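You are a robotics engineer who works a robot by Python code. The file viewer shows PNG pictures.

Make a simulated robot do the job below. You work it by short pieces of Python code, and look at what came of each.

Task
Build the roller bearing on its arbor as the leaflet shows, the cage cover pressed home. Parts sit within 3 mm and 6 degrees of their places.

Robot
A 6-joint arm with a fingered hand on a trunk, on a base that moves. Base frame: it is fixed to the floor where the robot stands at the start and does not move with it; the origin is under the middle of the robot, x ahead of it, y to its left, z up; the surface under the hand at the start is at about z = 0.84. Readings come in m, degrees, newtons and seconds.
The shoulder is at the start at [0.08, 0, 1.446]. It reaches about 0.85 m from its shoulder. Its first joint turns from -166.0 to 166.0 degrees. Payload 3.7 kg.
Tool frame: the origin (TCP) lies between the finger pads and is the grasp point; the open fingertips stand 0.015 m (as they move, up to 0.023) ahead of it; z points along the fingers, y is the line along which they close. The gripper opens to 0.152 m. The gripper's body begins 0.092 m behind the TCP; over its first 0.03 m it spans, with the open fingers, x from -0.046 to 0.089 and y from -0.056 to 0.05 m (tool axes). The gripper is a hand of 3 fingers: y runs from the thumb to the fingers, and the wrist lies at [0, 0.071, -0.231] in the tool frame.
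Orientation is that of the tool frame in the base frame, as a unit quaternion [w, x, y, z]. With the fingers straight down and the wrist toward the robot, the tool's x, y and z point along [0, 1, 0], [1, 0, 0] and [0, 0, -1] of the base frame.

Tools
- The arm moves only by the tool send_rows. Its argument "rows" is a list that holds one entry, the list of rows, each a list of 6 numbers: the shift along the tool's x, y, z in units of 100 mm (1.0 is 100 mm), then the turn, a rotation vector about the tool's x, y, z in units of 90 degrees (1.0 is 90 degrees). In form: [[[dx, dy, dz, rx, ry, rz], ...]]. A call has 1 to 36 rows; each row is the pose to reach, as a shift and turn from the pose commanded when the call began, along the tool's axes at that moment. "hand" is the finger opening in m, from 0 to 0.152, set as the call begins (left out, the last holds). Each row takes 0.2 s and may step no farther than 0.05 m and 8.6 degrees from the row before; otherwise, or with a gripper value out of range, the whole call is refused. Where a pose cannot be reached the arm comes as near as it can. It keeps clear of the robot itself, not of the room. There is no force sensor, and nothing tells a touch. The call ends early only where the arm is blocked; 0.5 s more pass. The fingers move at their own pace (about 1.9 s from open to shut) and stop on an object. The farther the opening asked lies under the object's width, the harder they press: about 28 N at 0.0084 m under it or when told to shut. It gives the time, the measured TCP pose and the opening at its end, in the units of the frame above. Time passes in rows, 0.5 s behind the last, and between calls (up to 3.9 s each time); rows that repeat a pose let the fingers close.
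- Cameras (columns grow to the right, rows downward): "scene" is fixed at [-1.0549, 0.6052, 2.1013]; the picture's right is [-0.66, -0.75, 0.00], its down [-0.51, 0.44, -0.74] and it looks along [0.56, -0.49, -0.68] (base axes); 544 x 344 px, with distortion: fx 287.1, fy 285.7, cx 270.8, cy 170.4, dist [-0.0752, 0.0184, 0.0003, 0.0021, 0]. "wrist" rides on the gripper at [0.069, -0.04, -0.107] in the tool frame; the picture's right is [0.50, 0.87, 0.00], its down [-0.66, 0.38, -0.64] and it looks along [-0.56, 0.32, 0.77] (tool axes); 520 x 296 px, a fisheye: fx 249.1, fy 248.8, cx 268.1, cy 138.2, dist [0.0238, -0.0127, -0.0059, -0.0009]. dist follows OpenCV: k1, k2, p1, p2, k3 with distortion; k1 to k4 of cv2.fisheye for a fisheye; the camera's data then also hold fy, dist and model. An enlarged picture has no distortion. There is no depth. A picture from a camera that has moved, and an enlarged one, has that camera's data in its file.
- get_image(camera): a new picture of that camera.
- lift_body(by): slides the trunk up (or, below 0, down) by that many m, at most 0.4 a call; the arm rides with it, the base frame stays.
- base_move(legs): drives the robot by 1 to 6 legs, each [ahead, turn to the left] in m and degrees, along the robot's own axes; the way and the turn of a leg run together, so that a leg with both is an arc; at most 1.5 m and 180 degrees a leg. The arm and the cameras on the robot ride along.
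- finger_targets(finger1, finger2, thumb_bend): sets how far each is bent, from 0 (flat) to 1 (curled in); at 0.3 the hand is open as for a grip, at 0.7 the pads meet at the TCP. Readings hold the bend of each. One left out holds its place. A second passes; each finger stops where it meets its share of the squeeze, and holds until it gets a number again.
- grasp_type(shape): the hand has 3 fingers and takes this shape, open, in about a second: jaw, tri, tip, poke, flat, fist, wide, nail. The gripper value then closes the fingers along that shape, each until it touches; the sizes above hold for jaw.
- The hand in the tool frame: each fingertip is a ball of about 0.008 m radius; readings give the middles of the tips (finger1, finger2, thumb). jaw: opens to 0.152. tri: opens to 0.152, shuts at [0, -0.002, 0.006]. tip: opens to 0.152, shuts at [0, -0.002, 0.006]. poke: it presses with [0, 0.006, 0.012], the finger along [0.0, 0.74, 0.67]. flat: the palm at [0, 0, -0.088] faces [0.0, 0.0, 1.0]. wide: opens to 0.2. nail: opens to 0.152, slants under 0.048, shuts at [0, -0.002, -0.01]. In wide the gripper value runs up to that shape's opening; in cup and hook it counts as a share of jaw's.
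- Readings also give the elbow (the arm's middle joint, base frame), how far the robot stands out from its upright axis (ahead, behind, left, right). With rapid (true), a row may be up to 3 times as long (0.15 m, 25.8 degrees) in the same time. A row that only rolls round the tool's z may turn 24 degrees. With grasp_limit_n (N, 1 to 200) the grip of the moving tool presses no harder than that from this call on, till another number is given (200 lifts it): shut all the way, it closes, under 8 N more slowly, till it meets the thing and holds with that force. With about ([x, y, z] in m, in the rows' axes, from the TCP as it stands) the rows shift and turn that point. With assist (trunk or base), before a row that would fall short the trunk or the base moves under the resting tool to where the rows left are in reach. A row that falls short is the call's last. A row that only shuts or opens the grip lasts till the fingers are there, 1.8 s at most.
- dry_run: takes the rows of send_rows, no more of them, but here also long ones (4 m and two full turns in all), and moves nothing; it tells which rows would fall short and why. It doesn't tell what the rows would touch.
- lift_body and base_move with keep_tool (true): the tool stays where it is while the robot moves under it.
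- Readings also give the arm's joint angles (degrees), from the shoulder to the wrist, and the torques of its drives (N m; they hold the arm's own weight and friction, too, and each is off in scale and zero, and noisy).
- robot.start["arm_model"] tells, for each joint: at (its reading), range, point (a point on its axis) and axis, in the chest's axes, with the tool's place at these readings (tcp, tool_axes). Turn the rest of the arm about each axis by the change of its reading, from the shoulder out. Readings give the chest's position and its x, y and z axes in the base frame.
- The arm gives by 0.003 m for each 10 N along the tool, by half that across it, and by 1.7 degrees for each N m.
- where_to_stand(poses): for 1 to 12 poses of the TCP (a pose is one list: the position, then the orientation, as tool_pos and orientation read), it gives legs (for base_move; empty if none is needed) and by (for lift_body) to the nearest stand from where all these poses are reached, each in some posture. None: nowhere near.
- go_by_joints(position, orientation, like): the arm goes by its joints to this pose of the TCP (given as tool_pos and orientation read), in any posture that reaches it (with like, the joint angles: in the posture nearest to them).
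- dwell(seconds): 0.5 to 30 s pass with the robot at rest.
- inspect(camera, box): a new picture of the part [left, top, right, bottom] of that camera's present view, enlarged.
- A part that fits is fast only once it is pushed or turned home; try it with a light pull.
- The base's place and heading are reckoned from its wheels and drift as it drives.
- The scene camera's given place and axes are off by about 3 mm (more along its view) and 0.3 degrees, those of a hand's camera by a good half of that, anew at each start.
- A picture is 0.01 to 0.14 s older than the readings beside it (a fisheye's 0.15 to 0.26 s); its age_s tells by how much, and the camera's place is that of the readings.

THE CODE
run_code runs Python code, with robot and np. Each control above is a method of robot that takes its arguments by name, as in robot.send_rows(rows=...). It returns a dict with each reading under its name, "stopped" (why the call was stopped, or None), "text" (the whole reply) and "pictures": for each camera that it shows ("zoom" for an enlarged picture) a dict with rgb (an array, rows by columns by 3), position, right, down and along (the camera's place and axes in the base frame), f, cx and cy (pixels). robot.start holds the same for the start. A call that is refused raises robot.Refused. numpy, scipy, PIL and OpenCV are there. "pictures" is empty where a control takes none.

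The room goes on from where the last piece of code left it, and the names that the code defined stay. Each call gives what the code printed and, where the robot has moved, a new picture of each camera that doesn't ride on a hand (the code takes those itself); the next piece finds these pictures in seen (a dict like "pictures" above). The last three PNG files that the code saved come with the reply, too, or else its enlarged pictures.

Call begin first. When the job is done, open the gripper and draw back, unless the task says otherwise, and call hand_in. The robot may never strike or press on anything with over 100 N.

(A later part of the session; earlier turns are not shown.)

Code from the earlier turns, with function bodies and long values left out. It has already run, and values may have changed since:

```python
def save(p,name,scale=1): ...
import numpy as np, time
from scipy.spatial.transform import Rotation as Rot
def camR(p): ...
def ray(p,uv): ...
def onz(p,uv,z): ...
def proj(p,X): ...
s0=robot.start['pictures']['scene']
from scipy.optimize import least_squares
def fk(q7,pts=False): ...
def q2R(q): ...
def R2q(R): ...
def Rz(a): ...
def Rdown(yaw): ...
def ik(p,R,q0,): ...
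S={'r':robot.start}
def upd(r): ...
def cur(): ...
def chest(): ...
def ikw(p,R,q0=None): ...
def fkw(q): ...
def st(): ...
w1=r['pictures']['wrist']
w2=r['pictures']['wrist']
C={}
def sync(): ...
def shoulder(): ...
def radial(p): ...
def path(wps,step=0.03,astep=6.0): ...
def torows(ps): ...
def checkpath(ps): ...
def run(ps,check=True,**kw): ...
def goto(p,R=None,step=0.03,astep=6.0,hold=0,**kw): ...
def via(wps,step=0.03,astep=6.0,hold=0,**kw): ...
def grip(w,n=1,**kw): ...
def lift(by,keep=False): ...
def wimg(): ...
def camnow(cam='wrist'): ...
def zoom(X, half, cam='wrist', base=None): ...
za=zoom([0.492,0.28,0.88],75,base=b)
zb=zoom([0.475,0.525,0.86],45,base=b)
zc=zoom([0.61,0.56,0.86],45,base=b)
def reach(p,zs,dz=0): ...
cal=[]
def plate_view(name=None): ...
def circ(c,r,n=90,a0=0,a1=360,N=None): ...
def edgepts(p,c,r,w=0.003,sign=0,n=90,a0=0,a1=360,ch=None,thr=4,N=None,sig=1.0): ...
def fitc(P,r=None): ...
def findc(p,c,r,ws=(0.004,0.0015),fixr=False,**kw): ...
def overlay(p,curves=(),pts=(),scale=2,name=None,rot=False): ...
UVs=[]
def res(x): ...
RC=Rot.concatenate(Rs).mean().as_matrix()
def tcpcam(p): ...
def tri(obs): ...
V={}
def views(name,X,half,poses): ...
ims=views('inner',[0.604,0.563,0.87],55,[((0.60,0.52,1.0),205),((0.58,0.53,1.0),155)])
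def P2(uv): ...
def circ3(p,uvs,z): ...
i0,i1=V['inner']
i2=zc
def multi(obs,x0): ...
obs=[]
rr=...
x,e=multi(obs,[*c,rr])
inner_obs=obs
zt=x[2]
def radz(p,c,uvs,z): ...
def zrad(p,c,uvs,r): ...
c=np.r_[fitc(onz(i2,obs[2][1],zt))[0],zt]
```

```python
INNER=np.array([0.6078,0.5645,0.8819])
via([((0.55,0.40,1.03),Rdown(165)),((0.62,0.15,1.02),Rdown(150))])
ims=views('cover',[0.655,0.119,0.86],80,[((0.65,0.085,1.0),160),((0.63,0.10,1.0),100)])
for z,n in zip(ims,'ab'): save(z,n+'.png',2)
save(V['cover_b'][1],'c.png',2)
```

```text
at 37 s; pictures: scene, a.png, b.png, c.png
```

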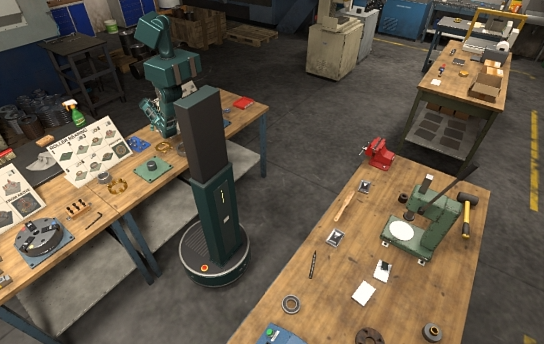

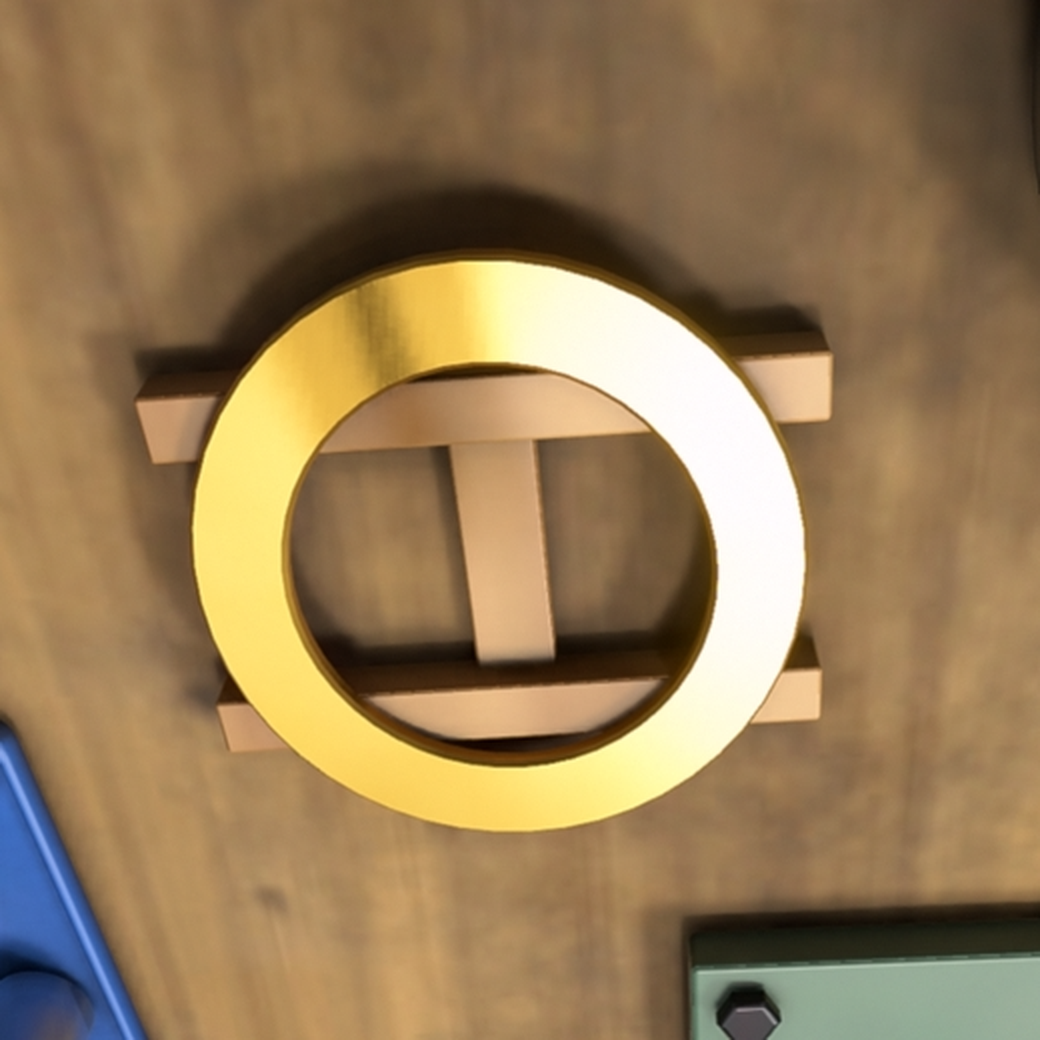

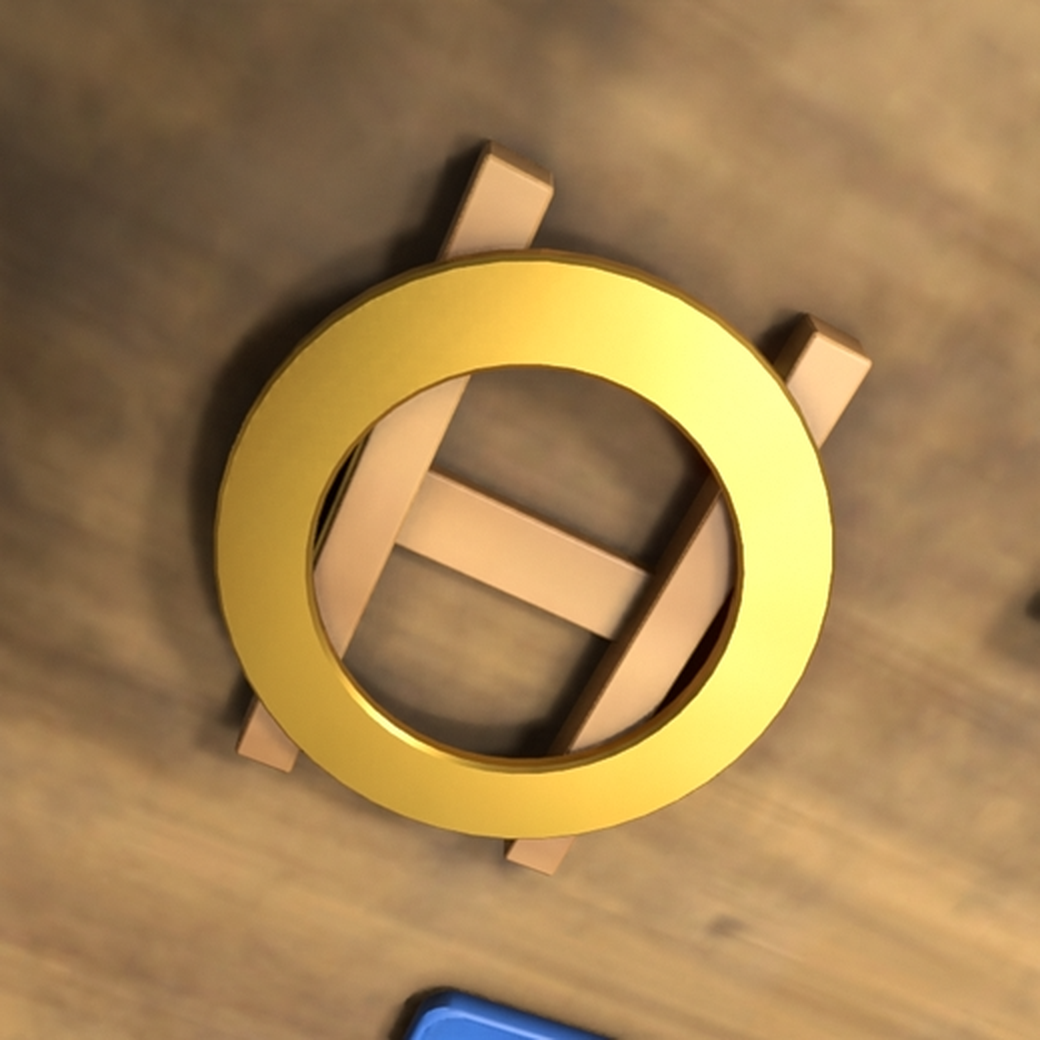

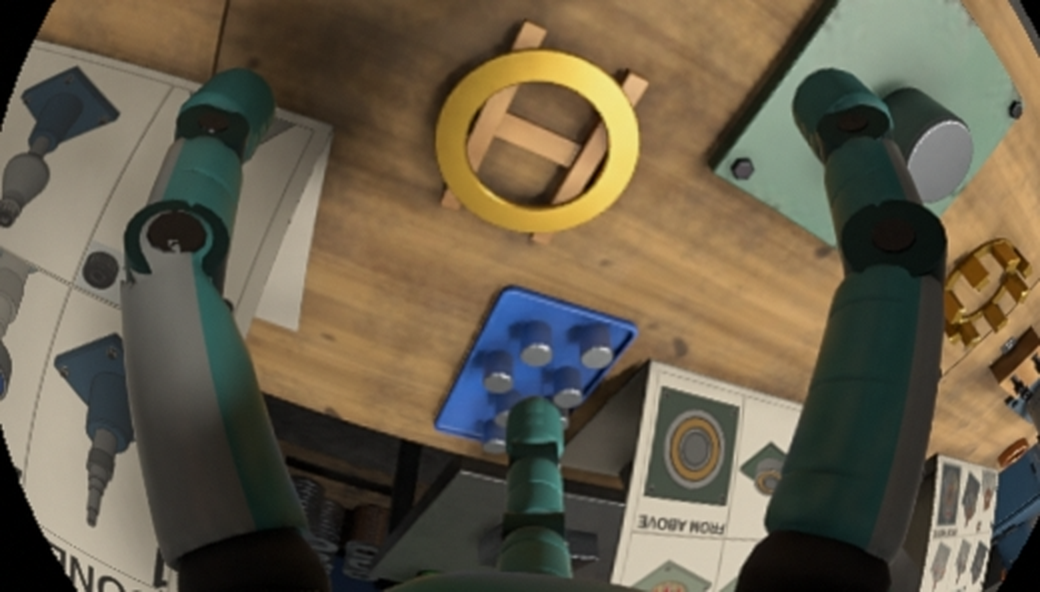

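```python
b=wimg()
zt1=zoom([0.83,0.25,0.86],60,base=b); V['tray']=[zt1]; save(zt1,'c.png',2)
ims=views('outer',[0.517,0.005,0.88],105,[((0.50,-0.005,1.03),90),((0.515,-0.015,1.03),140)])
for z,n in zip(ims,'ab'): save(z,n+'.png',2)
```

```text
at 42 s; pictures: scene, c.png, a.png, b.png
```

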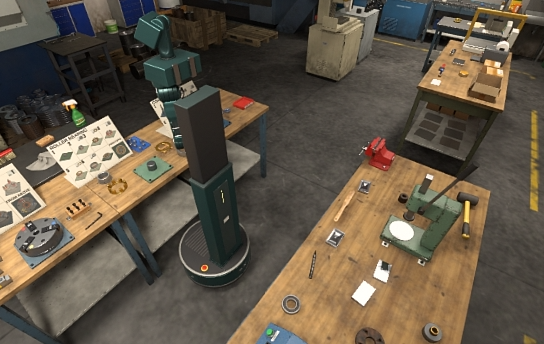

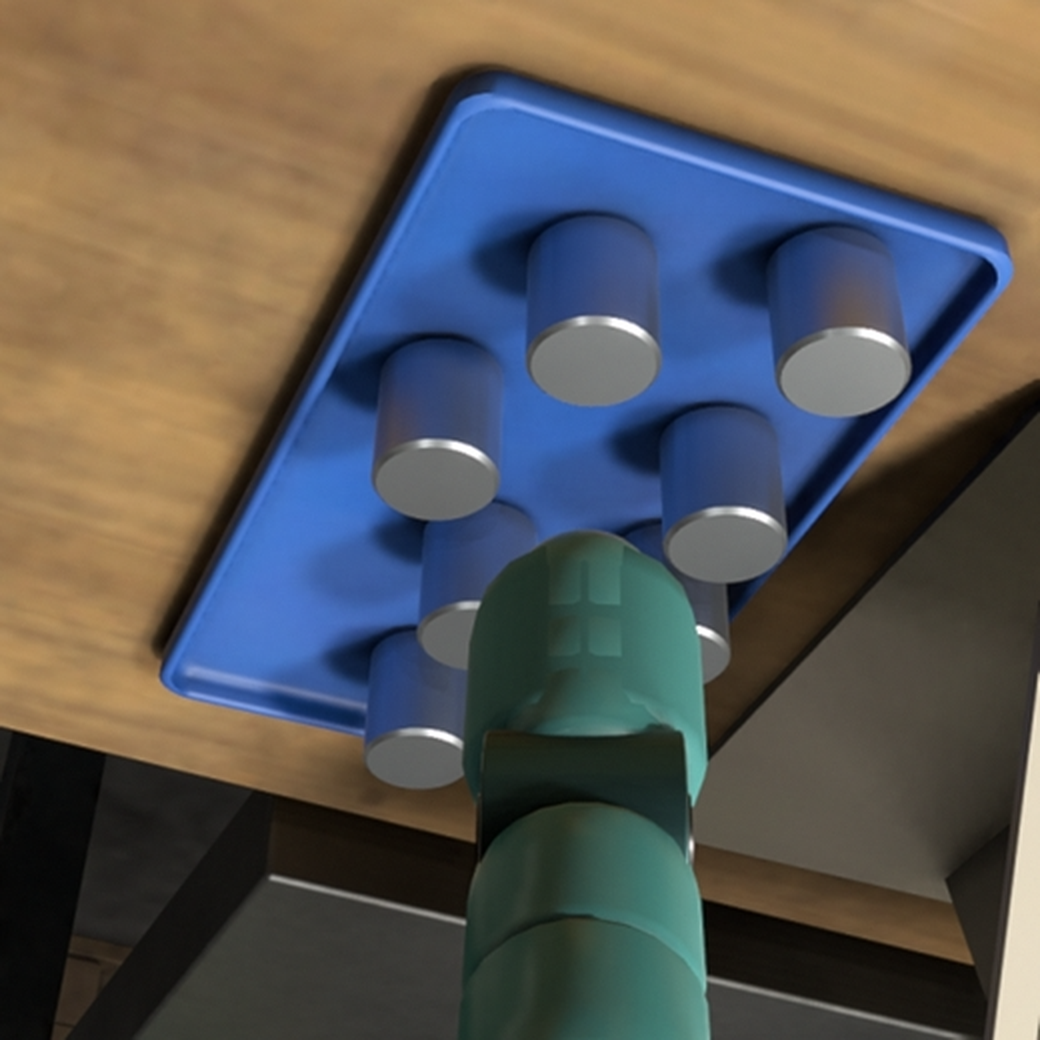

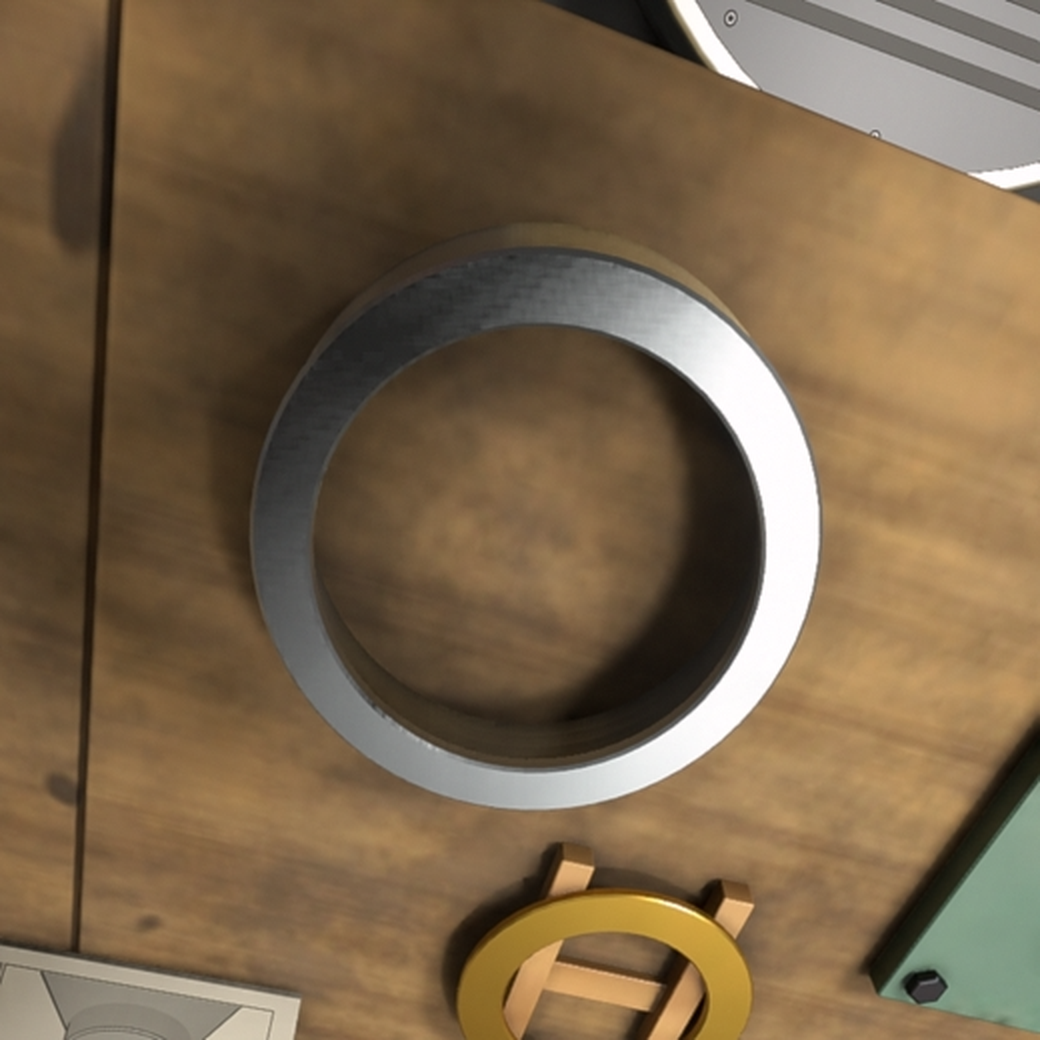

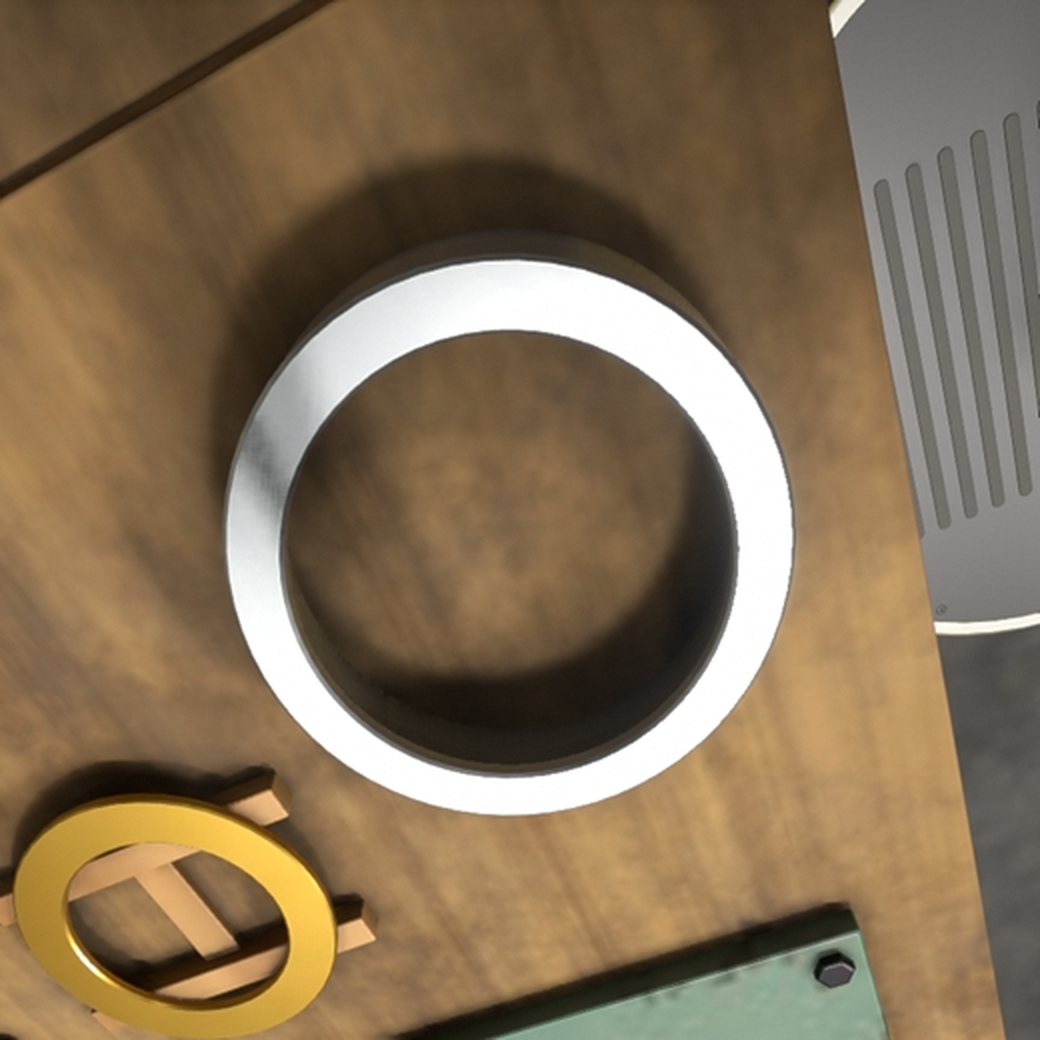

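```python
goto((0.62,0.14,1.03),Rdown(150))
ims=views('tray',[0.835,0.245,0.87],110,[((0.765,0.19,1.02),140),((0.785,0.19,1.01),170)])
for z,n in zip(ims,'ab'): save(z,n+'.png',2)
save(V['tray_b'][1],'c.png',2); st()
```

```text
t 47.1 p [0.7861 0.1897 1.0124] yaw 170.0 z-axis [ 0.0028 -0.0002 -1.    ] open 0.1518 q [9.5, 41.7, 0.0, 55.6, -11.4, -58.7, -162.0] stopped None
at 47 s; pictures: scene, a.png, b.png, c.png
```

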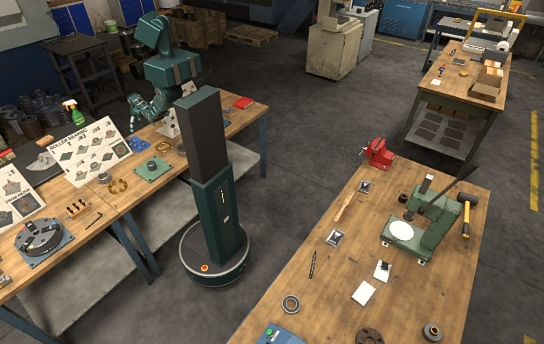

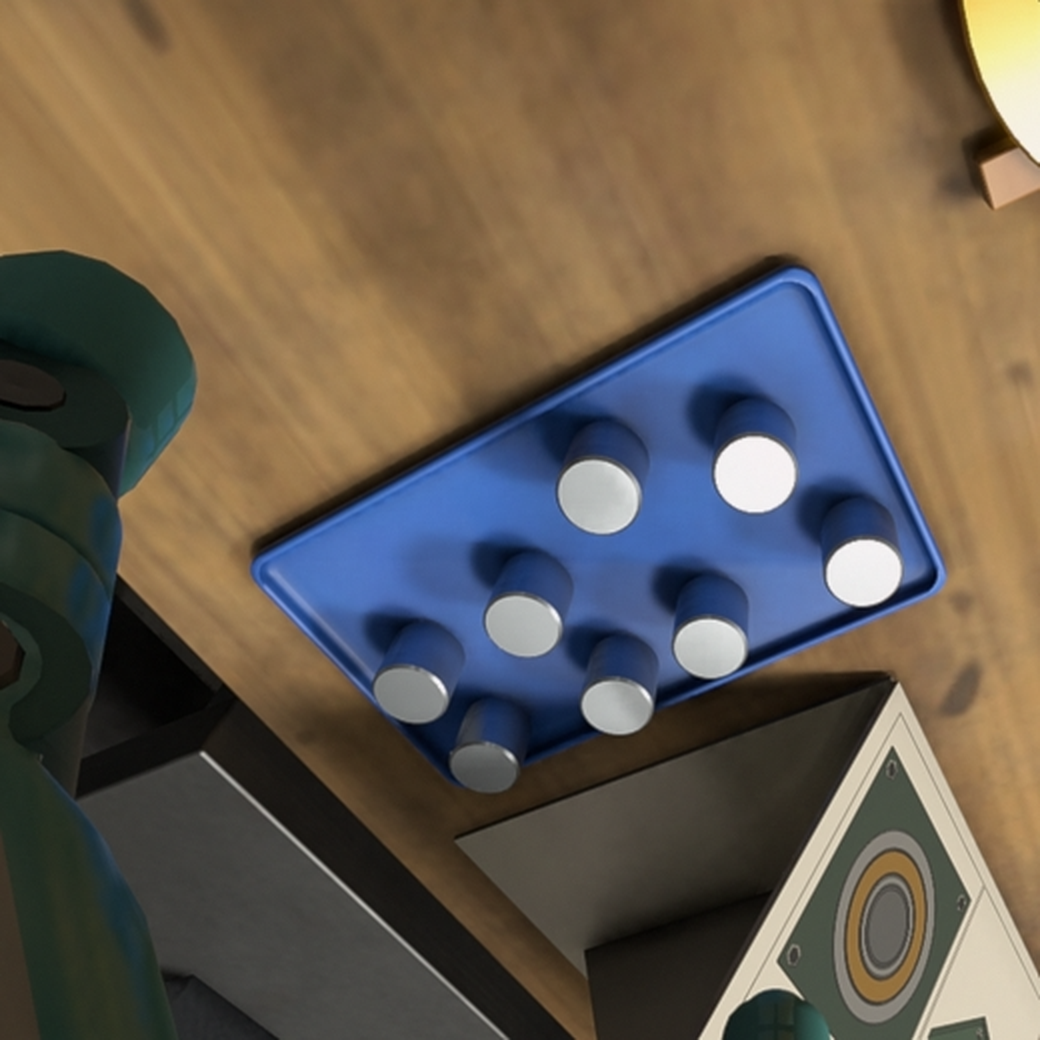

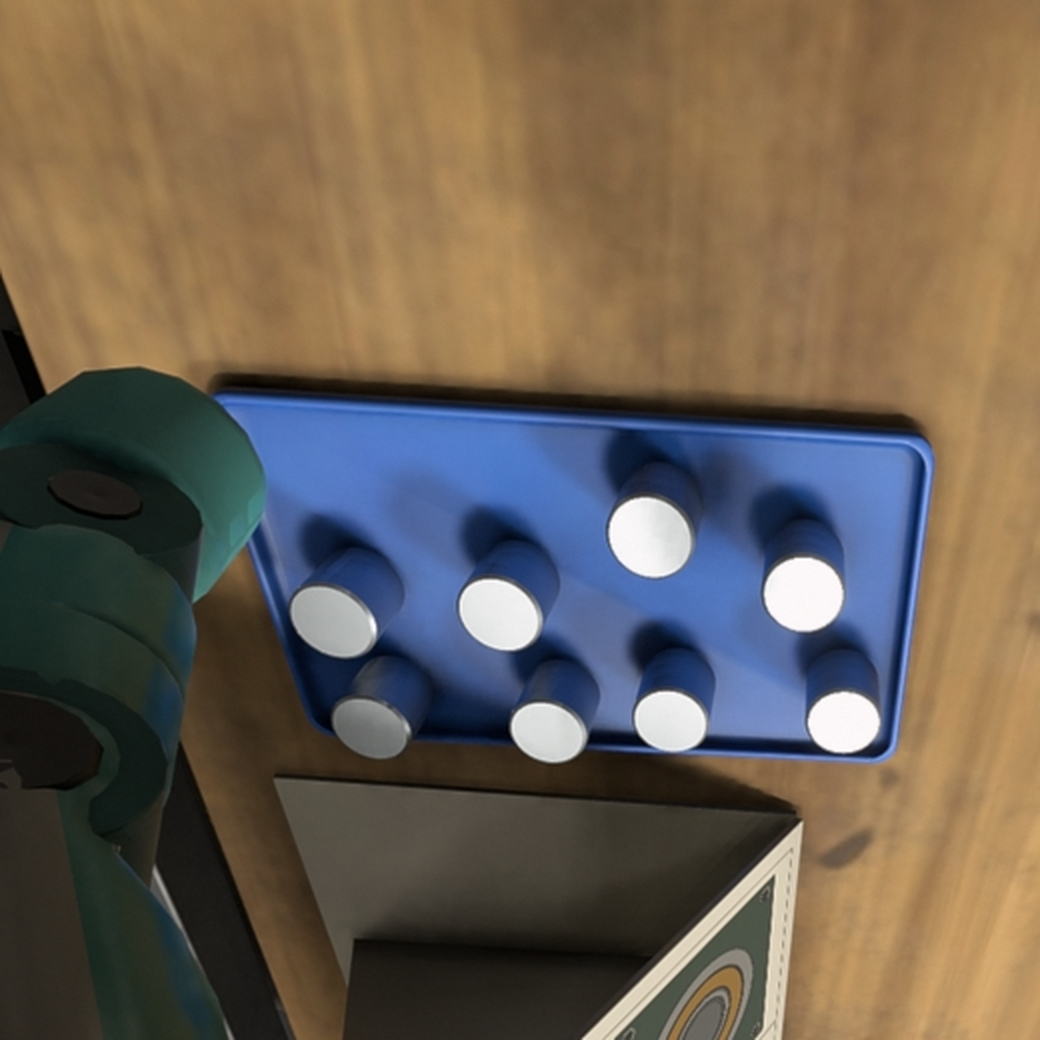

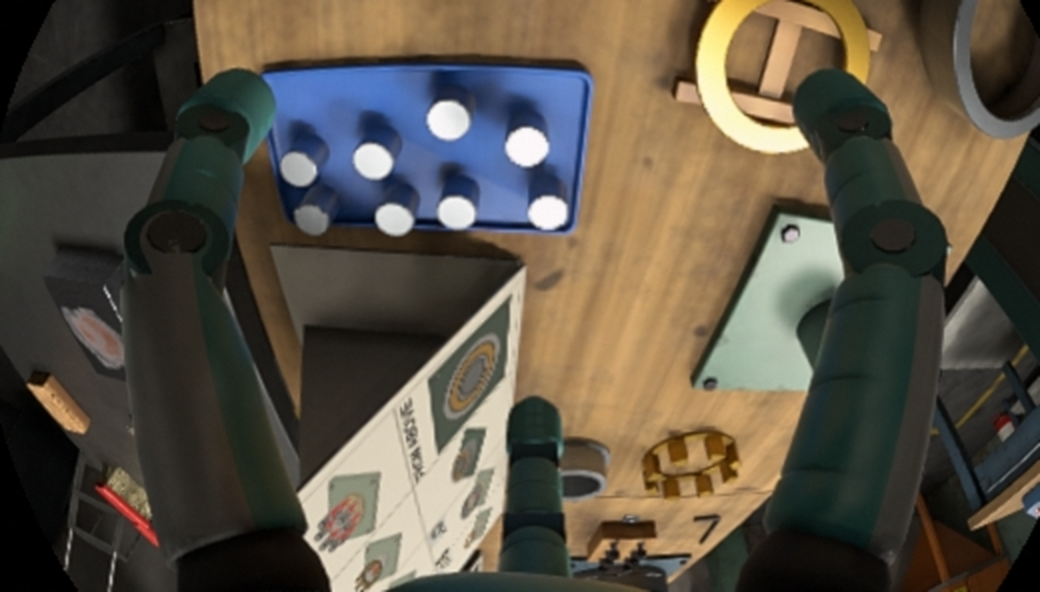

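```python
t0,t1,t2=V['tray']
R1=[(863,573),(754,474),(599,497),(710,648),(616,707),(523,626),(411,695),(485,767)]
R2=[(843,722),(803,594),(650,537),(670,721),(547,732),(499,614),(333,622),(371,728)]
R0_=[(843,376),(594,366),(436,483),(723,550),None,None,None,None]
ROL=[]; rol_obs=[]
for a,b_,c_ in zip(R1,R2,R0_):
    ob=[(t1,P2(a)),(t2,P2(b_))]+([(t0,P2(c_))] if c_ else [])
    X,e=tri(ob); ROL.append(X); 
    print(X,e, [np.round(findc(p,onz(p,uv,X[2])[0],0.0115,ws=(0.002,0.001),sign=-1,n=40)[1],5) for p,uv in ob])
ROL=np.array(ROL)
print('leaf BR',tri([(t1,P2((897,682))),(t2,P2((803,820))),(V['cover_b'][1],P2((652,361)))]))
print('leaf foot end',tri([(t1,P2((456,838))),(t2,P2((275,777)))]))
print('knot',tri([(t1,P2((1019,374))),(V['cover'][0],P2((268,898))),(V['cover'][1],P2((724,927)))]))
print('knot cage',tri([(V['cage'][0],P2((244,968))),(zb,P2((186,755))),(zc,P2((978,771)))]))
# cover
cov_obs=[]
for p,uvs in [(V['cover'][0],[(194,540),(490,261),(804,550),(505,830)]),(V['cover'][1],[(219,545),(530,262),(831,550),(520,836)]),(V['outer'][0],[(461,1000),(610,895),(750,1000),(700,918)]),(V['outer'][1],[(16,895),(150,800),(333,950),(210,1036)])]:
    c,rr=circ3(p,uvs,0.86); c,rr,e,uv=findc(p,c,rr,ws=(0.0015,0.001),sign=-1); print(c,rr,e,len(uv)); cov_obs.append((p,uv))
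xc,e=multi(cov_obs,[*c,rr]); print('cover',xc,e)
print('cover inner',findc(V['cover'][0],xc[:3],0.041,ws=(0.003,0.001),sign=1)[:3])
out_obs=[]
for p,uvs in [(V['outer'][0],[(253,530),(535,252),(819,530),(535,808)]),(V['outer'][1],[(228,540),(510,260),(792,540),(510,814)])]:
    c,rr=circ3(p,uvs,0.88); c,rr,e,uv=findc(p,c,rr,ws=(0.0015,0.001),sign=-1); print(c,rr,e,len(uv)); out_obs.append((p,uv))
xo,e=multi(out_obs,[*c,rr]); print('outer',xo,e)
print('outer inner',findc(V['outer'][1],xo[:3],0.063,ws=(0.003,0.001),sign=1)[:3])
```

```text
[0.7536 0.2614 0.8718] [0.0008 0.0009 0.001 ] [np.float64(0.01122), np.float64(0.01127), np.float64(0.01113)]
[0.7796 0.2252 0.872 ] [0.0006 0.0008 0.0007] [np.float64(0.01118), np.float64(0.0112), np.float64(0.01166)]
[0.8241 0.2242 0.8717] [0.0007 0.0007 0.0008] [np.float64(0.01117), np.float64(0.01115), np.float64(0.01214)]
[0.8045 0.2791 0.8725] [0.001  0.0009 0.0011] [np.float64(0.01121), np.float64(0.0112), np.float64(0.01205)]
[0.8409 0.3004 0.8679] [0.0003 0.0003] [np.float64(0.01147), np.float64(0.01148)]
[0.8609 0.2643 0.8675] [0.0002 0.0002] [np.float64(0.01135), np.float64(0.01139)]
[0.9062 0.2831 0.8685] [0.0001 0.0001] [np.float64(0.01205), np.float64(0.01143)]
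[0.8942 0.3186 0.8675] [0.0003 0.0003] [np.float64(0.01148), np.float64(0.0114)]
leaf BR (array([0.7465, 0.3218, 0.8468]), array([0.0004, 0.0009, 0.0012]))
leaf foot end (array([0.9354, 0.3759, 0.8397]), array([0.0003, 0.0003]))
knot (array([0.7011, 0.2205, 0.8438]), array([0.0004, 0.0008, 0.0011]))
knot cage (array([0.5096, 0.632 , 0.8446]), array([0.0006, 0.0006, 0.0002]))
[0.6595 0.1266 0.86  ] 0.05557996802837487 5.174441982263439e-05 90
[0.66   0.1243 0.86  ] 0.055444600555378025 7.410022883383438e-05 90
[0.6575 0.1237 0.86  ] 0.05533784081946326 0.0001516839499775824 53
[0.6604 0.1262 0.86  ] 0.05550898765968515 0.0001027535275158406 66
cover [0.6594 0.1249 0.861  0.0554] 0.001053351982974212
cover inner (array([0.6595, 0.1261, 0.861 ]), np.float64(0.039678551073311176), np.float64(3.1127395809460445e-05))
[0.5196 0.011  0.88  ] 0.07132354951957254 5.038228342806733e-05 72
[0.5206 0.013  0.88  ] 0.07147116270823134 4.40155933183195e-05 90
outer [0.5202 0.0121 0.8809 0.0711] 0.0008157654224453922
code13:27: RuntimeWarning: Mean of empty slice.
  c0=P[:,:2].mean(0)
numpy/_core/_methods.py:136: RuntimeWarning: invalid value encountered in divide
  ret = um.true_divide(
code13:29: RuntimeWarning: Mean of empty slice.
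  s=least_squares(lambda x:np.linalg.norm(P[:,:2]-x[:2],axis=1)-x[2],[*c0,np.linalg.norm(P[:,:2]-c0,axis=1).mean()],loss='soft_l1',f_scale=1e-4)
numpy/_core/_methods.py:144: RuntimeWarning: invalid value encountered in scalar divide
  ret = ret.dtype.type(ret / rcount)
Traceback (most recent call last):
  File "code22", line 26, in <module>
    print('outer inner',findc(V['outer'][1],xo[:3],0.063,ws=(0.003,0.001),sign=1)[:3])
                        ~~~~~^^^^^^^^^^^^^^^^^^^^^^^^^^^^^^^^^^^^^^^^^^^^^^^^^^^^
  File "code13", line 38, in findc
    uv=edgepts(p,c,r,w,**kw); cc,r,e=fitc(onz(p,uv,c[2]),r if fixr else None); c[:2]=cc
                                     ~~~~^^^^^^^^^^^^^^^^^^^^^^^^^^^^^^^^^^^^
  File "code13", line 29, in fitc
    s=least_squares(lambda x:np.linalg.norm(P[:,:2]-x[:2],axis=1)-x[2],[*c0,np.linalg.norm(P[:,:2]-c0,axis=1).mean()],loss='soft_l1',f_scale=1e-4)
ValueError: Initial guess is outside of provided bounds
at 47 s; pictures: none, as the robot has not moved
```

```python
p=V['outer'][1]; print(p['f'],p['cx'],p['cy'],p['rgb'].shape,p['position'])
print('outer inner',circ3(p,[(281,540),(510,330),(738,545),(510,777)],0.8809), circ3(p,[(228,540),(510,260),(792,540),(510,814)],0.8809))
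overlay(p,[circ(xo[:3],xo[3]),circ(xo[:3],0.063)],name='a.png')
g0,g1=V['cage']
for z in (0.849,0.851):
    print(z,'cage base outer',circ3(g0,[(155,380),(350,143),(650,155),(838,420),(570,788),(360,772)],z),'inner',circ3(g0,[(226,400),(400,211),(630,228),(770,440),(570,733),(380,722)],z))
print('post top',tri([(g0,P2((438,820))),(zb,P2((431,732)))]),tri([(g0,P2((509,824))),(zb,P2((489,738)))]))
print('base top',tri([(g0,P2((517,743))),(zb,P2((500,632)))]),tri([(g0,P2((445,120))),(zb,P2((538,241)))]))
overlay(t2,[circ(X,0.0113,30) for X in ROL],name='b.png');
```

```text
519.2 254.4 455.9 (520, 520, 3) [ 0.5018 -0.0938  1.1374]
outer inner (array([0.5204, 0.0126, 0.8809]), np.float64(0.057927804424272665)) (array([0.5202, 0.0126, 0.8809]), np.float64(0.07104082212764959))
0.849 cage base outer (array([0.4761, 0.5252, 0.849 ]), np.float64(0.056165197764758354)) inner (array([0.4762, 0.5249, 0.849 ]), np.float64(0.045296777789306956))
0.851 cage base outer (array([0.4762, 0.5244, 0.851 ]), np.float64(0.05573379507377913)) inner (array([0.4763, 0.5241, 0.851 ]), np.float64(0.04494869288150457))
post top (array([0.4772, 0.5699, 0.8761]), array([0.0008, 0.0008])) (array([0.4655, 0.5703, 0.8738]), array([0.0003, 0.0003]))
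base top (array([0.4645, 0.568 , 0.8504]), array([0.0003, 0.0003])) (array([0.4915, 0.4711, 0.8508]), array([0.0005, 0.0005]))
at 47 s; pictures: a.png, b.png
```

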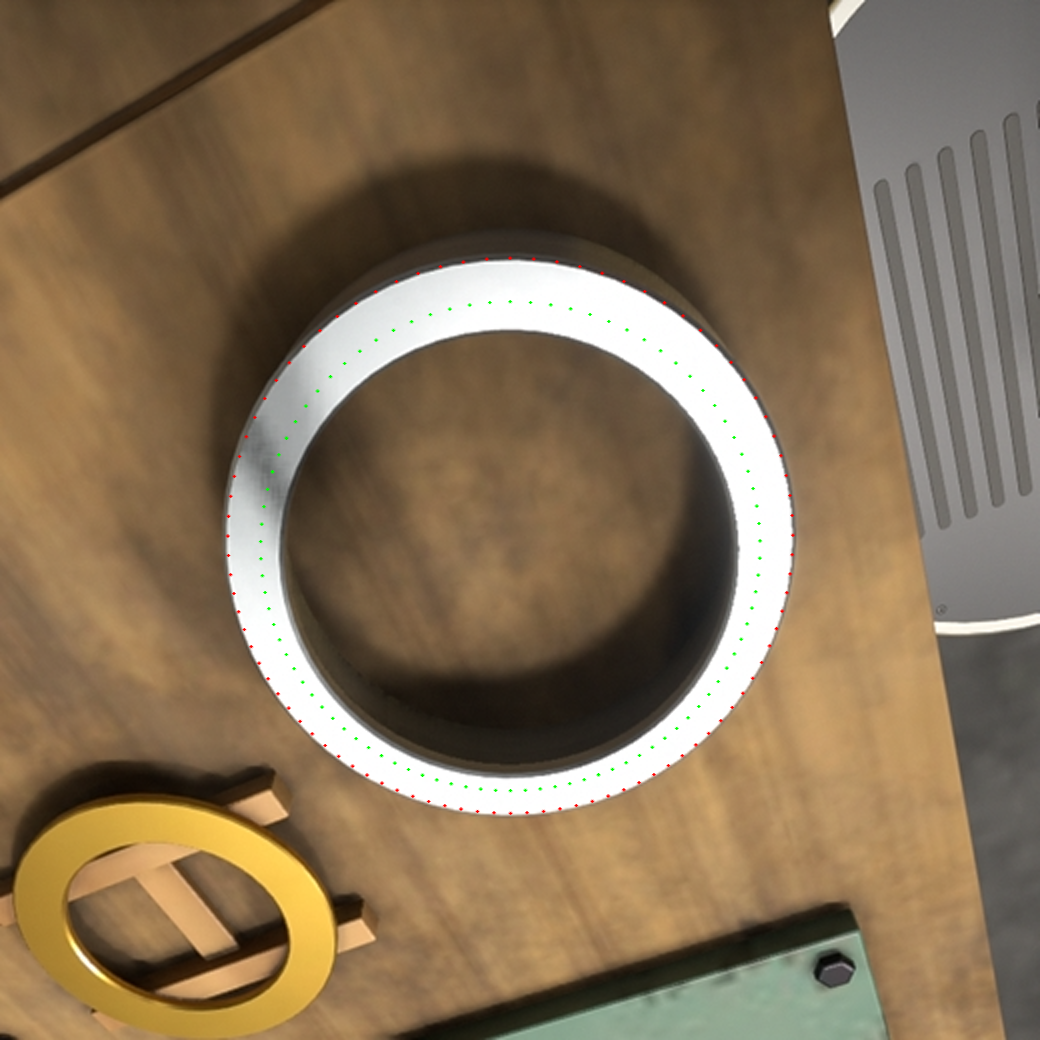

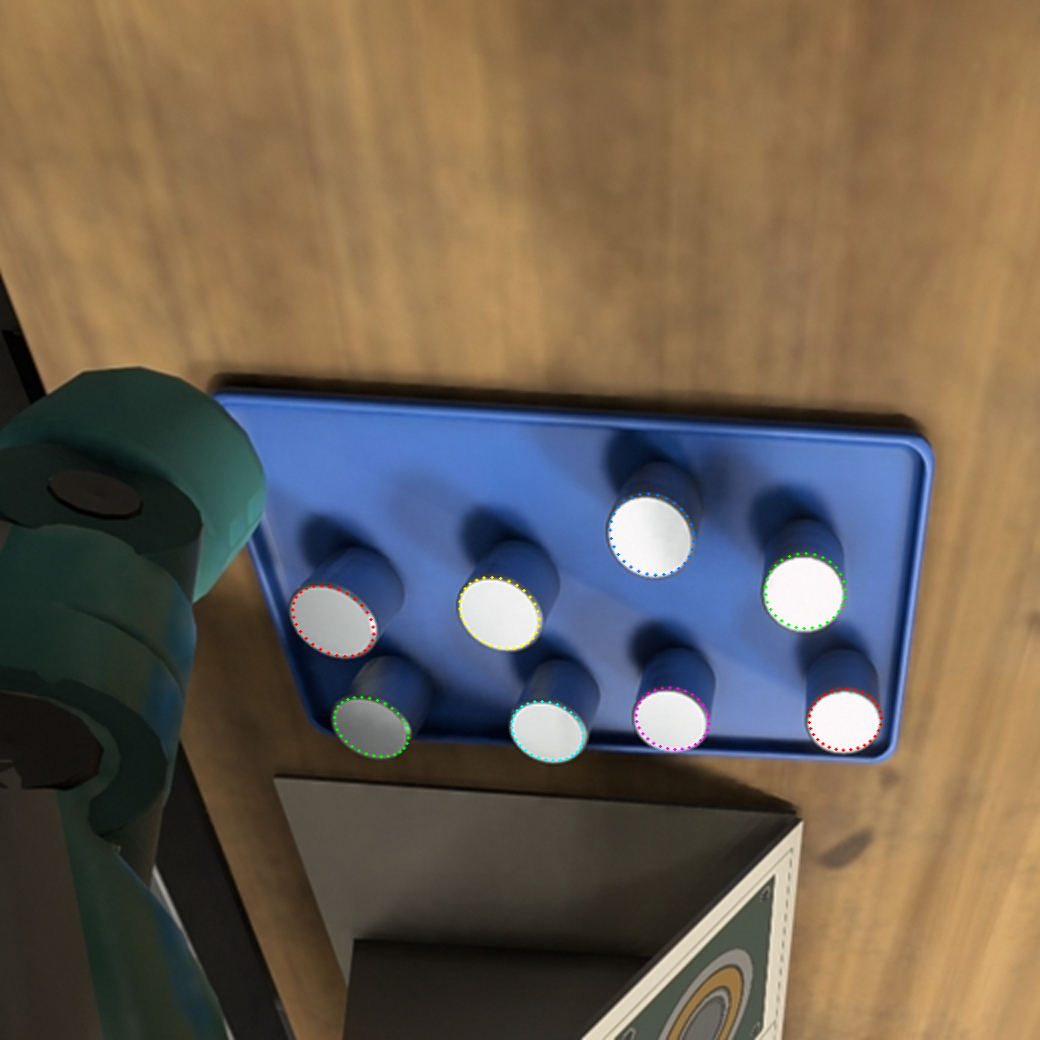

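```python
OBS=[]  # (picture, object id, uv)
X0=[]
def add(obs,x0):
    k=len(X0); X0.append(np.array(x0,float))
    for p,uv in obs: OBS.append((p,k,uv[::max(1,len(uv)//20)]))
add([(c[2],uv) for c,uv in zip(cal,UVs)],[0.4912,0.2829,0.903,0.0263])
add(inner_obs,[*INNER,0.0365]); add(cov_obs,xc); add(out_obs,xo)
for X,a,b_,c_ in zip(ROL,R1,R2,R0_):
    ob=[(t1,P2(a)),(t2,P2(b_))]+([(t0,P2(c_))] if c_ else [])
    o2=[]
    for p,uv in ob:
        c,rr,e,u=findc(p,onz(p,uv,0.872)[0],0.0112,ws=(0.001,0.0006),n=24,fixr=True)
        o2.append((p,u))
    add(o2,[X[0],X[1],0.872,0.0112])
keys={}
for p,k,uv in OBS: keys.setdefault(tuple(np.round(p['position'],4)),len(keys))
PTS=[[(t1,(1019,374)),(V['cover'][0],(268,898)),(V['cover'][1],(724,927))],
 [(V['cage'][0],(244,968)),(zb,(186,755)),(zc,(978,771))],
 [(t1,(897,682)),(t2,(803,820))],
 [(za,(138,92)),(V['cover'][0],(748,1015)),(V['outer'][0],(925,987)),(V['outer'][1],(834,971))],
 [(za,(82,820)),(cal[1][1],(2*(930-913),2*342)),(cal[2][1],(2*(1045-913),2*(981-520))),(cal[5][1],(2*(1009-913),2*(904-520)))],
 [(za,(688,881)),(cal[1][1],(2*(1259-913),2*464)),(cal[2][1],(2*(1382-913),2*(891-520))),(cal[4][1],(2*(1268-913),2*500)),(cal[5][1],(2*(1355-913),2*(851-520)))]]
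for o in PTS:
    for p,uv in o: keys.setdefault(tuple(np.round(p['position'],4)),len(keys))
PX=[tri([(p,P2(uv)) for p,uv in o])[0] for o in PTS]
nv=len(keys); no=len(X0); print(nv,no)
def adj(p,m,v=np.zeros(6)):
    R=camR(p); q=dict(p); R2=R@Rot.from_rotvec(m[3:]+v[3:]).as_matrix()
    q['position']=p['position']+R@RC.T@m[:3]+v[:3]; q['right'],q['down'],q['along']=R2.T; return q
def bres(x,sp=5e-4,sr=np.radians(0.06)):
    m=x[:6]; v=x[6:6+6*nv].reshape(nv,6); O=x[6+6*nv:6+6*nv+4*no].reshape(no,4); Q=x[6+6*nv+4*no:].reshape(-1,3)
    out=[m[:3]/0.0017,m[3:]/np.radians(0.18),(v[:,:3]/sp).ravel(),(v[:,3:]/sr).ravel()]
    for p,k,uv in OBS:
        q=adj(p,m,v[keys[tuple(np.round(p['position'],4))]]); o=O[k]
        out.append((np.linalg.norm(onz(q,uv,o[2])[:,:2]-o[:2],axis=1)-o[3])/(2e-4 if k<4 else 6e-4))
    out.append((O[4:,2]-O[4:,2].mean())/1e-4)
    for o,X in zip(PTS,Q):
        for p,uv in o:
            q=adj(p,m,v[keys[tuple(np.round(p['position'],4))]]); out.append((proj(q,X)[0]-P2(uv))/1.0)
    return np.concatenate(out)
x0=np.r_[np.zeros(6+6*nv),np.array(X0).ravel(),np.array(PX).ravel()]
sb=least_squares(bres,x0,x_scale=1e-3,loss='soft_l1',f_scale=2,max_nfev=25)
m=sb.x[:6]; cov=np.linalg.inv(sb.jac.T@sb.jac)
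print('mount mm',m[:3]*1e3,'deg',np.degrees(m[3:]),'sd',np.sqrt(np.diag(cov))[:3]*1e3,np.degrees(np.sqrt(np.diag(cov))[3:6]))
v=sb.x[6:6+6*nv].reshape(nv,6); print('view rms',v[:,:3].std(0)*1e3,np.degrees(v[:,3:].std(0)))
print(sb.x[6+6*nv:6+6*nv+4*no].reshape(no,4)); print(sb.x[6+6*nv+4*no:].reshape(-1,3)); print(np.std(sb.fun))
```

```text
15 12
mount mm [1.1016 0.3329 0.0101] deg [-0.1926  0.1079  0.1439] sd [0.4686 0.4606 1.6989] [0.0592 0.0657 0.069 ]
view rms [0.426  0.3793 0.294 ] [0.03   0.0283 0.0389]
[[0.49   0.2824 0.9043 0.0263]
 [0.6069 0.5636 0.8824 0.0365]
 [0.6581 0.1255 0.861  0.0554]
 [0.5183 0.0113 0.8853 0.0701]
 [0.752  0.2615 0.8732 0.0112]
 [0.778  0.2254 0.8732 0.0112]
 [0.8226 0.2242 0.8732 0.0111]
 [0.8031 0.2798 0.8732 0.0112]
 [0.8386 0.2971 0.8732 0.0112]
 [0.8582 0.2613 0.8732 0.0111]
 [0.9033 0.2802 0.8732 0.0112]
 [0.8911 0.3146 0.8732 0.0111]]
[[0.7001 0.2219 0.8428]
 [0.5084 0.6328 0.8442]
 [0.7456 0.319  0.8522]
 [0.5875 0.223  0.8596]
 [0.551  0.3793 0.8653]
 [0.3938 0.3424 0.8666]]
6.7015900641176
at 47 s; pictures: none, as the robot has not moved
```

```python
def report(sb):
    f=sb.fun; i=6+6*nv
    for p,k,uv in OBS:
        e=np.sqrt(np.mean(f[i:i+len(uv)]**2)); i+=len(uv)
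        if e>1: print('circle',k,round(e,1))
    i+=8
    for j,o in enumerate(PTS):
        print('pt',j,f[i:i+2*len(o)].round(1)); i+=2*len(o)
report(sb)
```

```text
circle 0 1.1
circle 2 1.3
circle 2 1.2
circle 3 1.1
pt 0 [-0.6 -0.2  0.5  0.3 -0.1  0.1]
pt 1 [ 0.3 -0.2 -0.8 -0.   0.6  0.2]
pt 2 [ 0.  0.  0. -0.]
pt 3 [   0.4    0.1    0.    -0.5    0.5   -2.8 -200.1   55.2]
pt 4 [-0.3 -1.3 -0.2  0.   0.6  0.4  0.3  0.4]
pt 5 [ 0.1 -1.1 -1.2 -0.7  0.4 -0.  -0.4  0.   1.2  0.7]
at 47 s; pictures: none, as the robot has not moved
```

```python
PTS[3]=PTS[3][:3]
sb=least_squares(bres,sb.x,x_scale=1e-3,loss='soft_l1',f_scale=2,max_nfev=25); report(sb)
MOUNT=sb.x[:6].copy(); print(MOUNT[:3]*1e3,np.degrees(MOUNT[3:]))
OB=sb.x[6+6*nv:6+6*nv+4*no].reshape(no,4); print(OB); print(sb.x[6+6*nv+4*no:].reshape(-1,3))
ARB=OB[0,:3].copy(); INNER=OB[1,:3].copy(); COVER=OB[2,:3].copy(); OUTER=OB[3,:3].copy(); ROL=OB[4:,:3].copy()
def fix(p):
    if p.get('fixed'): return p
    tp,tR=tcpcam(p); q=adj(p,MOUNT); q['tp'],q['tR']=tp,tR; q['fixed']=True; return q
def wimg(): return fix(robot.get_image(camera='wrist')['pictures']['wrist'])
def zoom(X,half,cam='wrist',base=None):
    b=base if base is not None else camnow(cam)
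    u,v=proj(b,X)[0]; H,W=b['rgb'].shape[:2]; hh=half*H/W
    box=[u-half,v-hh,u+half,v+hh]
    box=[int(round(max(0,box[0]))),int(round(max(0,box[1]))),int(round(min(W,box[2]))),int(round(min(H,box[3])))]
    p=robot.inspect(camera=cam,box=box)['pictures']['zoom']
    return fix(p) if cam=='wrist' else p
via([((0.66,0.20,1.03),Rdown(170)),((0.56,0.38,1.0),Rdown(180))])
r=grip(0.025); print(r['opening'],r['fingertips'],r['bend'])
b=wimg(); save(b,'a.png',2)
zs=zoom(C['p']+[0,0,0.08],45,cam='scene'); save(zs,'b.png',2)
```

```text
circle 0 1.1
circle 2 1.3
circle 2 1.2
circle 3 1.1
pt 0 [-0.6 -0.2  0.6  0.3 -0.2  0.1]
pt 1 [ 0.2 -0.2 -0.8 -0.   0.6  0.2]
pt 2 [-0. -0. -0.  0.]
pt 3 [ 0.1 -0.3 -0.4  0.8  0.  -1. ]
pt 4 [-0.3 -1.3 -0.3  0.   0.6  0.4  0.3  0.4]
pt 5 [ 0.1 -1.1 -1.2 -0.7  0.4 -0.  -0.4  0.   1.2  0.7]
[1.2455 0.1811 0.023 ] [-0.1913  0.1211  0.1416]
[[0.49   0.2823 0.904  0.0263]
 [0.607  0.5635 0.8823 0.0365]
 [0.6581 0.1256 0.8607 0.0555]
 [0.5182 0.0113 0.8847 0.0703]
 [0.752  0.2616 0.873  0.0112]
 [0.778  0.2255 0.873  0.0112]
 [0.8226 0.2242 0.873  0.0111]
 [0.8031 0.2799 0.873  0.0112]
 [0.8387 0.2973 0.873  0.0112]
 [0.8583 0.2614 0.873  0.0111]
 [0.9034 0.2804 0.873  0.0112]
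 [0.8912 0.3148 0.873  0.0112]]
[[0.7001 0.222  0.8426]
 [0.5084 0.6327 0.844 ]
 [0.7455 0.3192 0.852 ]
 [0.5879 0.2225 0.8611]
 [0.5511 0.3793 0.8649]
 [0.3937 0.3424 0.8662]]
0.0251 [[0.0174, 0.0092, 0.0055], [-0.018, 0.0101, 0.0061], [-0.0003, -0.0209, 0.0059]] [0.64, 0.64, 0.63]
at 53 s; pictures: scene, a.png, b.png
```

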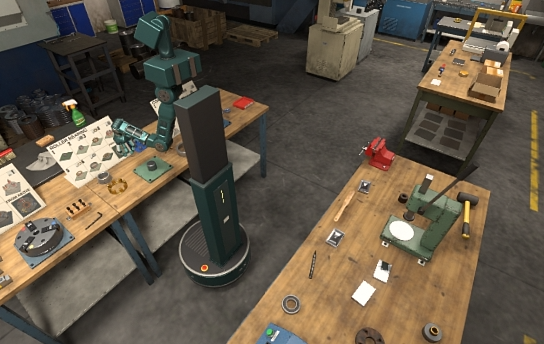

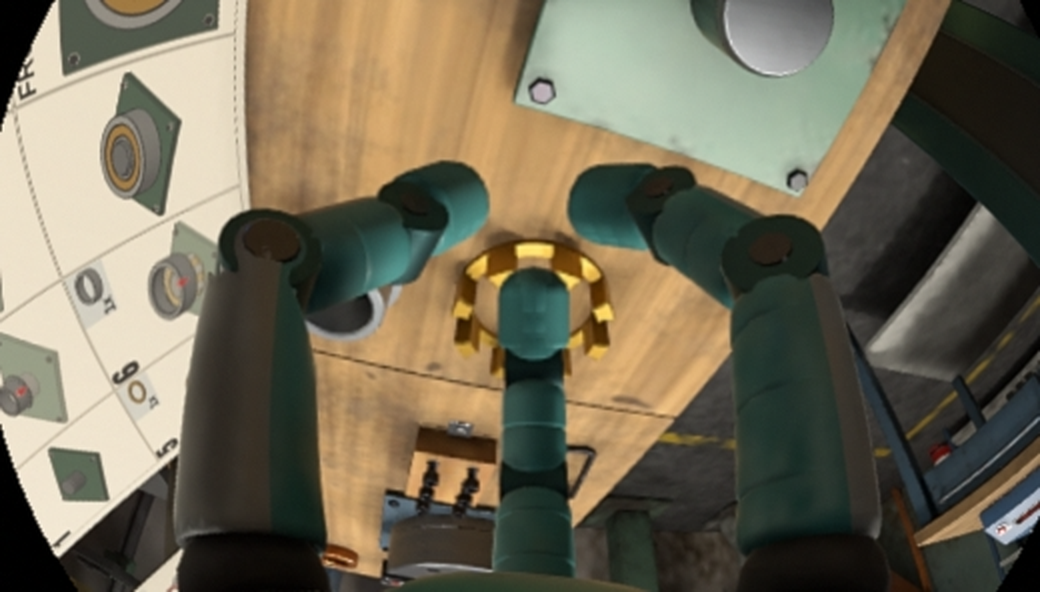

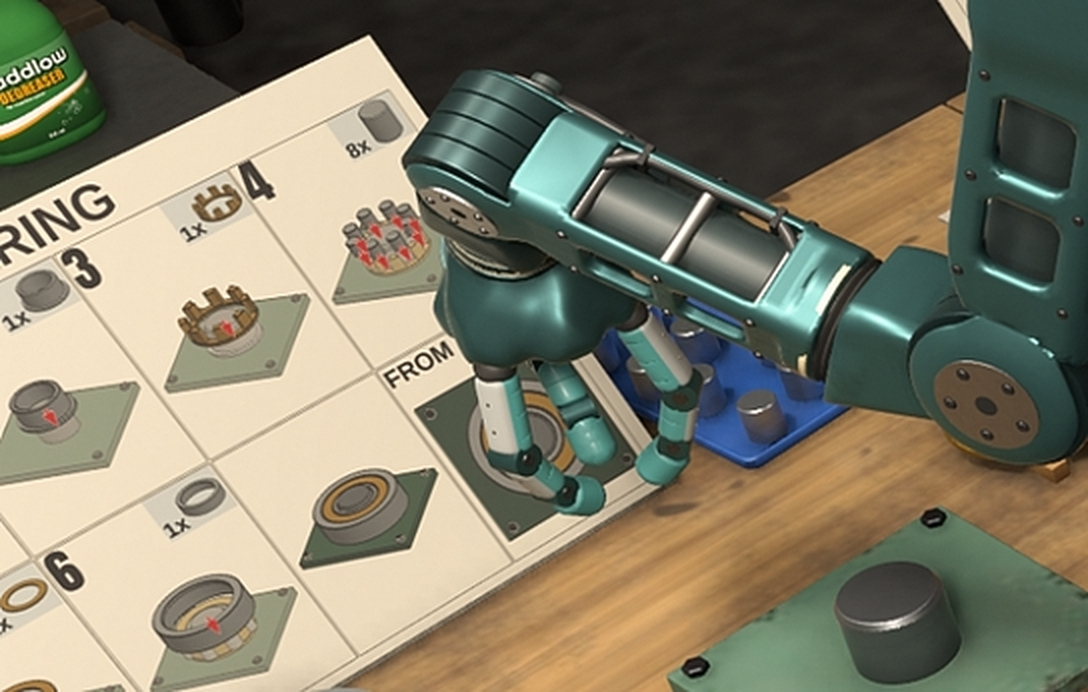

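```python
def orth(R): return Rot.from_matrix(R).as_matrix()
def sync():
    b=wimg(); C['p'],C['R']=b['tp'].copy(),orth(b['tR'])
def err(p,R):
    b=wimg(); return np.array(p)-b['tp'],Rot.from_matrix(R@b['tR'].T).as_rotvec()
def align(p,R,n=2,tol=4e-4,verbose=True):
    for i in range(n):
        e,a=err(p,R)
        if np.abs(e).max()<tol and np.degrees(np.abs(a).max())<0.2: break
        goto(C['p']+e,Rot.from_rotvec(a).as_matrix()@C['R'],hold=2,check=False)
    e,a=err(p,R)
    if verbose: print('align err mm',(e*1e3).round(2),'deg',np.degrees(a).round(2))
    return e
goto((0.56,0.45,1.0),Rdown(178),hand=0.102)
lift(-0.11,keep=True); st()
Rg=Rdown(178)
reach(INNER,[0.876,0.95])
goto(INNER+[0,0,0.05],Rg,hold=2); align(INNER+[0,0,0.05],Rg)
b=wimg(); save(b,'a.png',2)
z=zoom(INNER,75,base=b); c,rr,e,uv=findc(z,INNER,0.0365,ws=(0.002,0.001),sign=-1); print(c,rr,e,len(uv)); overlay(z,[circ(INNER,0.0365)],[uv],name='b.png'); print(S['r']['fingertips'])
```

```text
t 56.2 p [0.5592 0.4501 1.0014] yaw 177.9 z-axis [ 0.0029  0.0028 -1.    ] open 0.1014 q [-31.3, 28.8, 0.0, 103.0, -29.3, -100.8, -145.4] stopped None
radial 45.3 dist 0.577
  z 0.876 (120, 170) abs (165, 215)
  z 0.95 (95, 170) abs (140, 215)
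align err mm [-0.5  -0.82  1.39] deg [0.21 0.1  0.09]
[0.6074 0.5633 0.8823] 0.03627244203023808 2.6953120937558278e-05 62
[[0.0507, 0.0286, 0.0065], [-0.0509, 0.0293, 0.0069], [-0.0008, -0.0595, 0.006]]
at 59 s; pictures: scene, a.png, b.png
```

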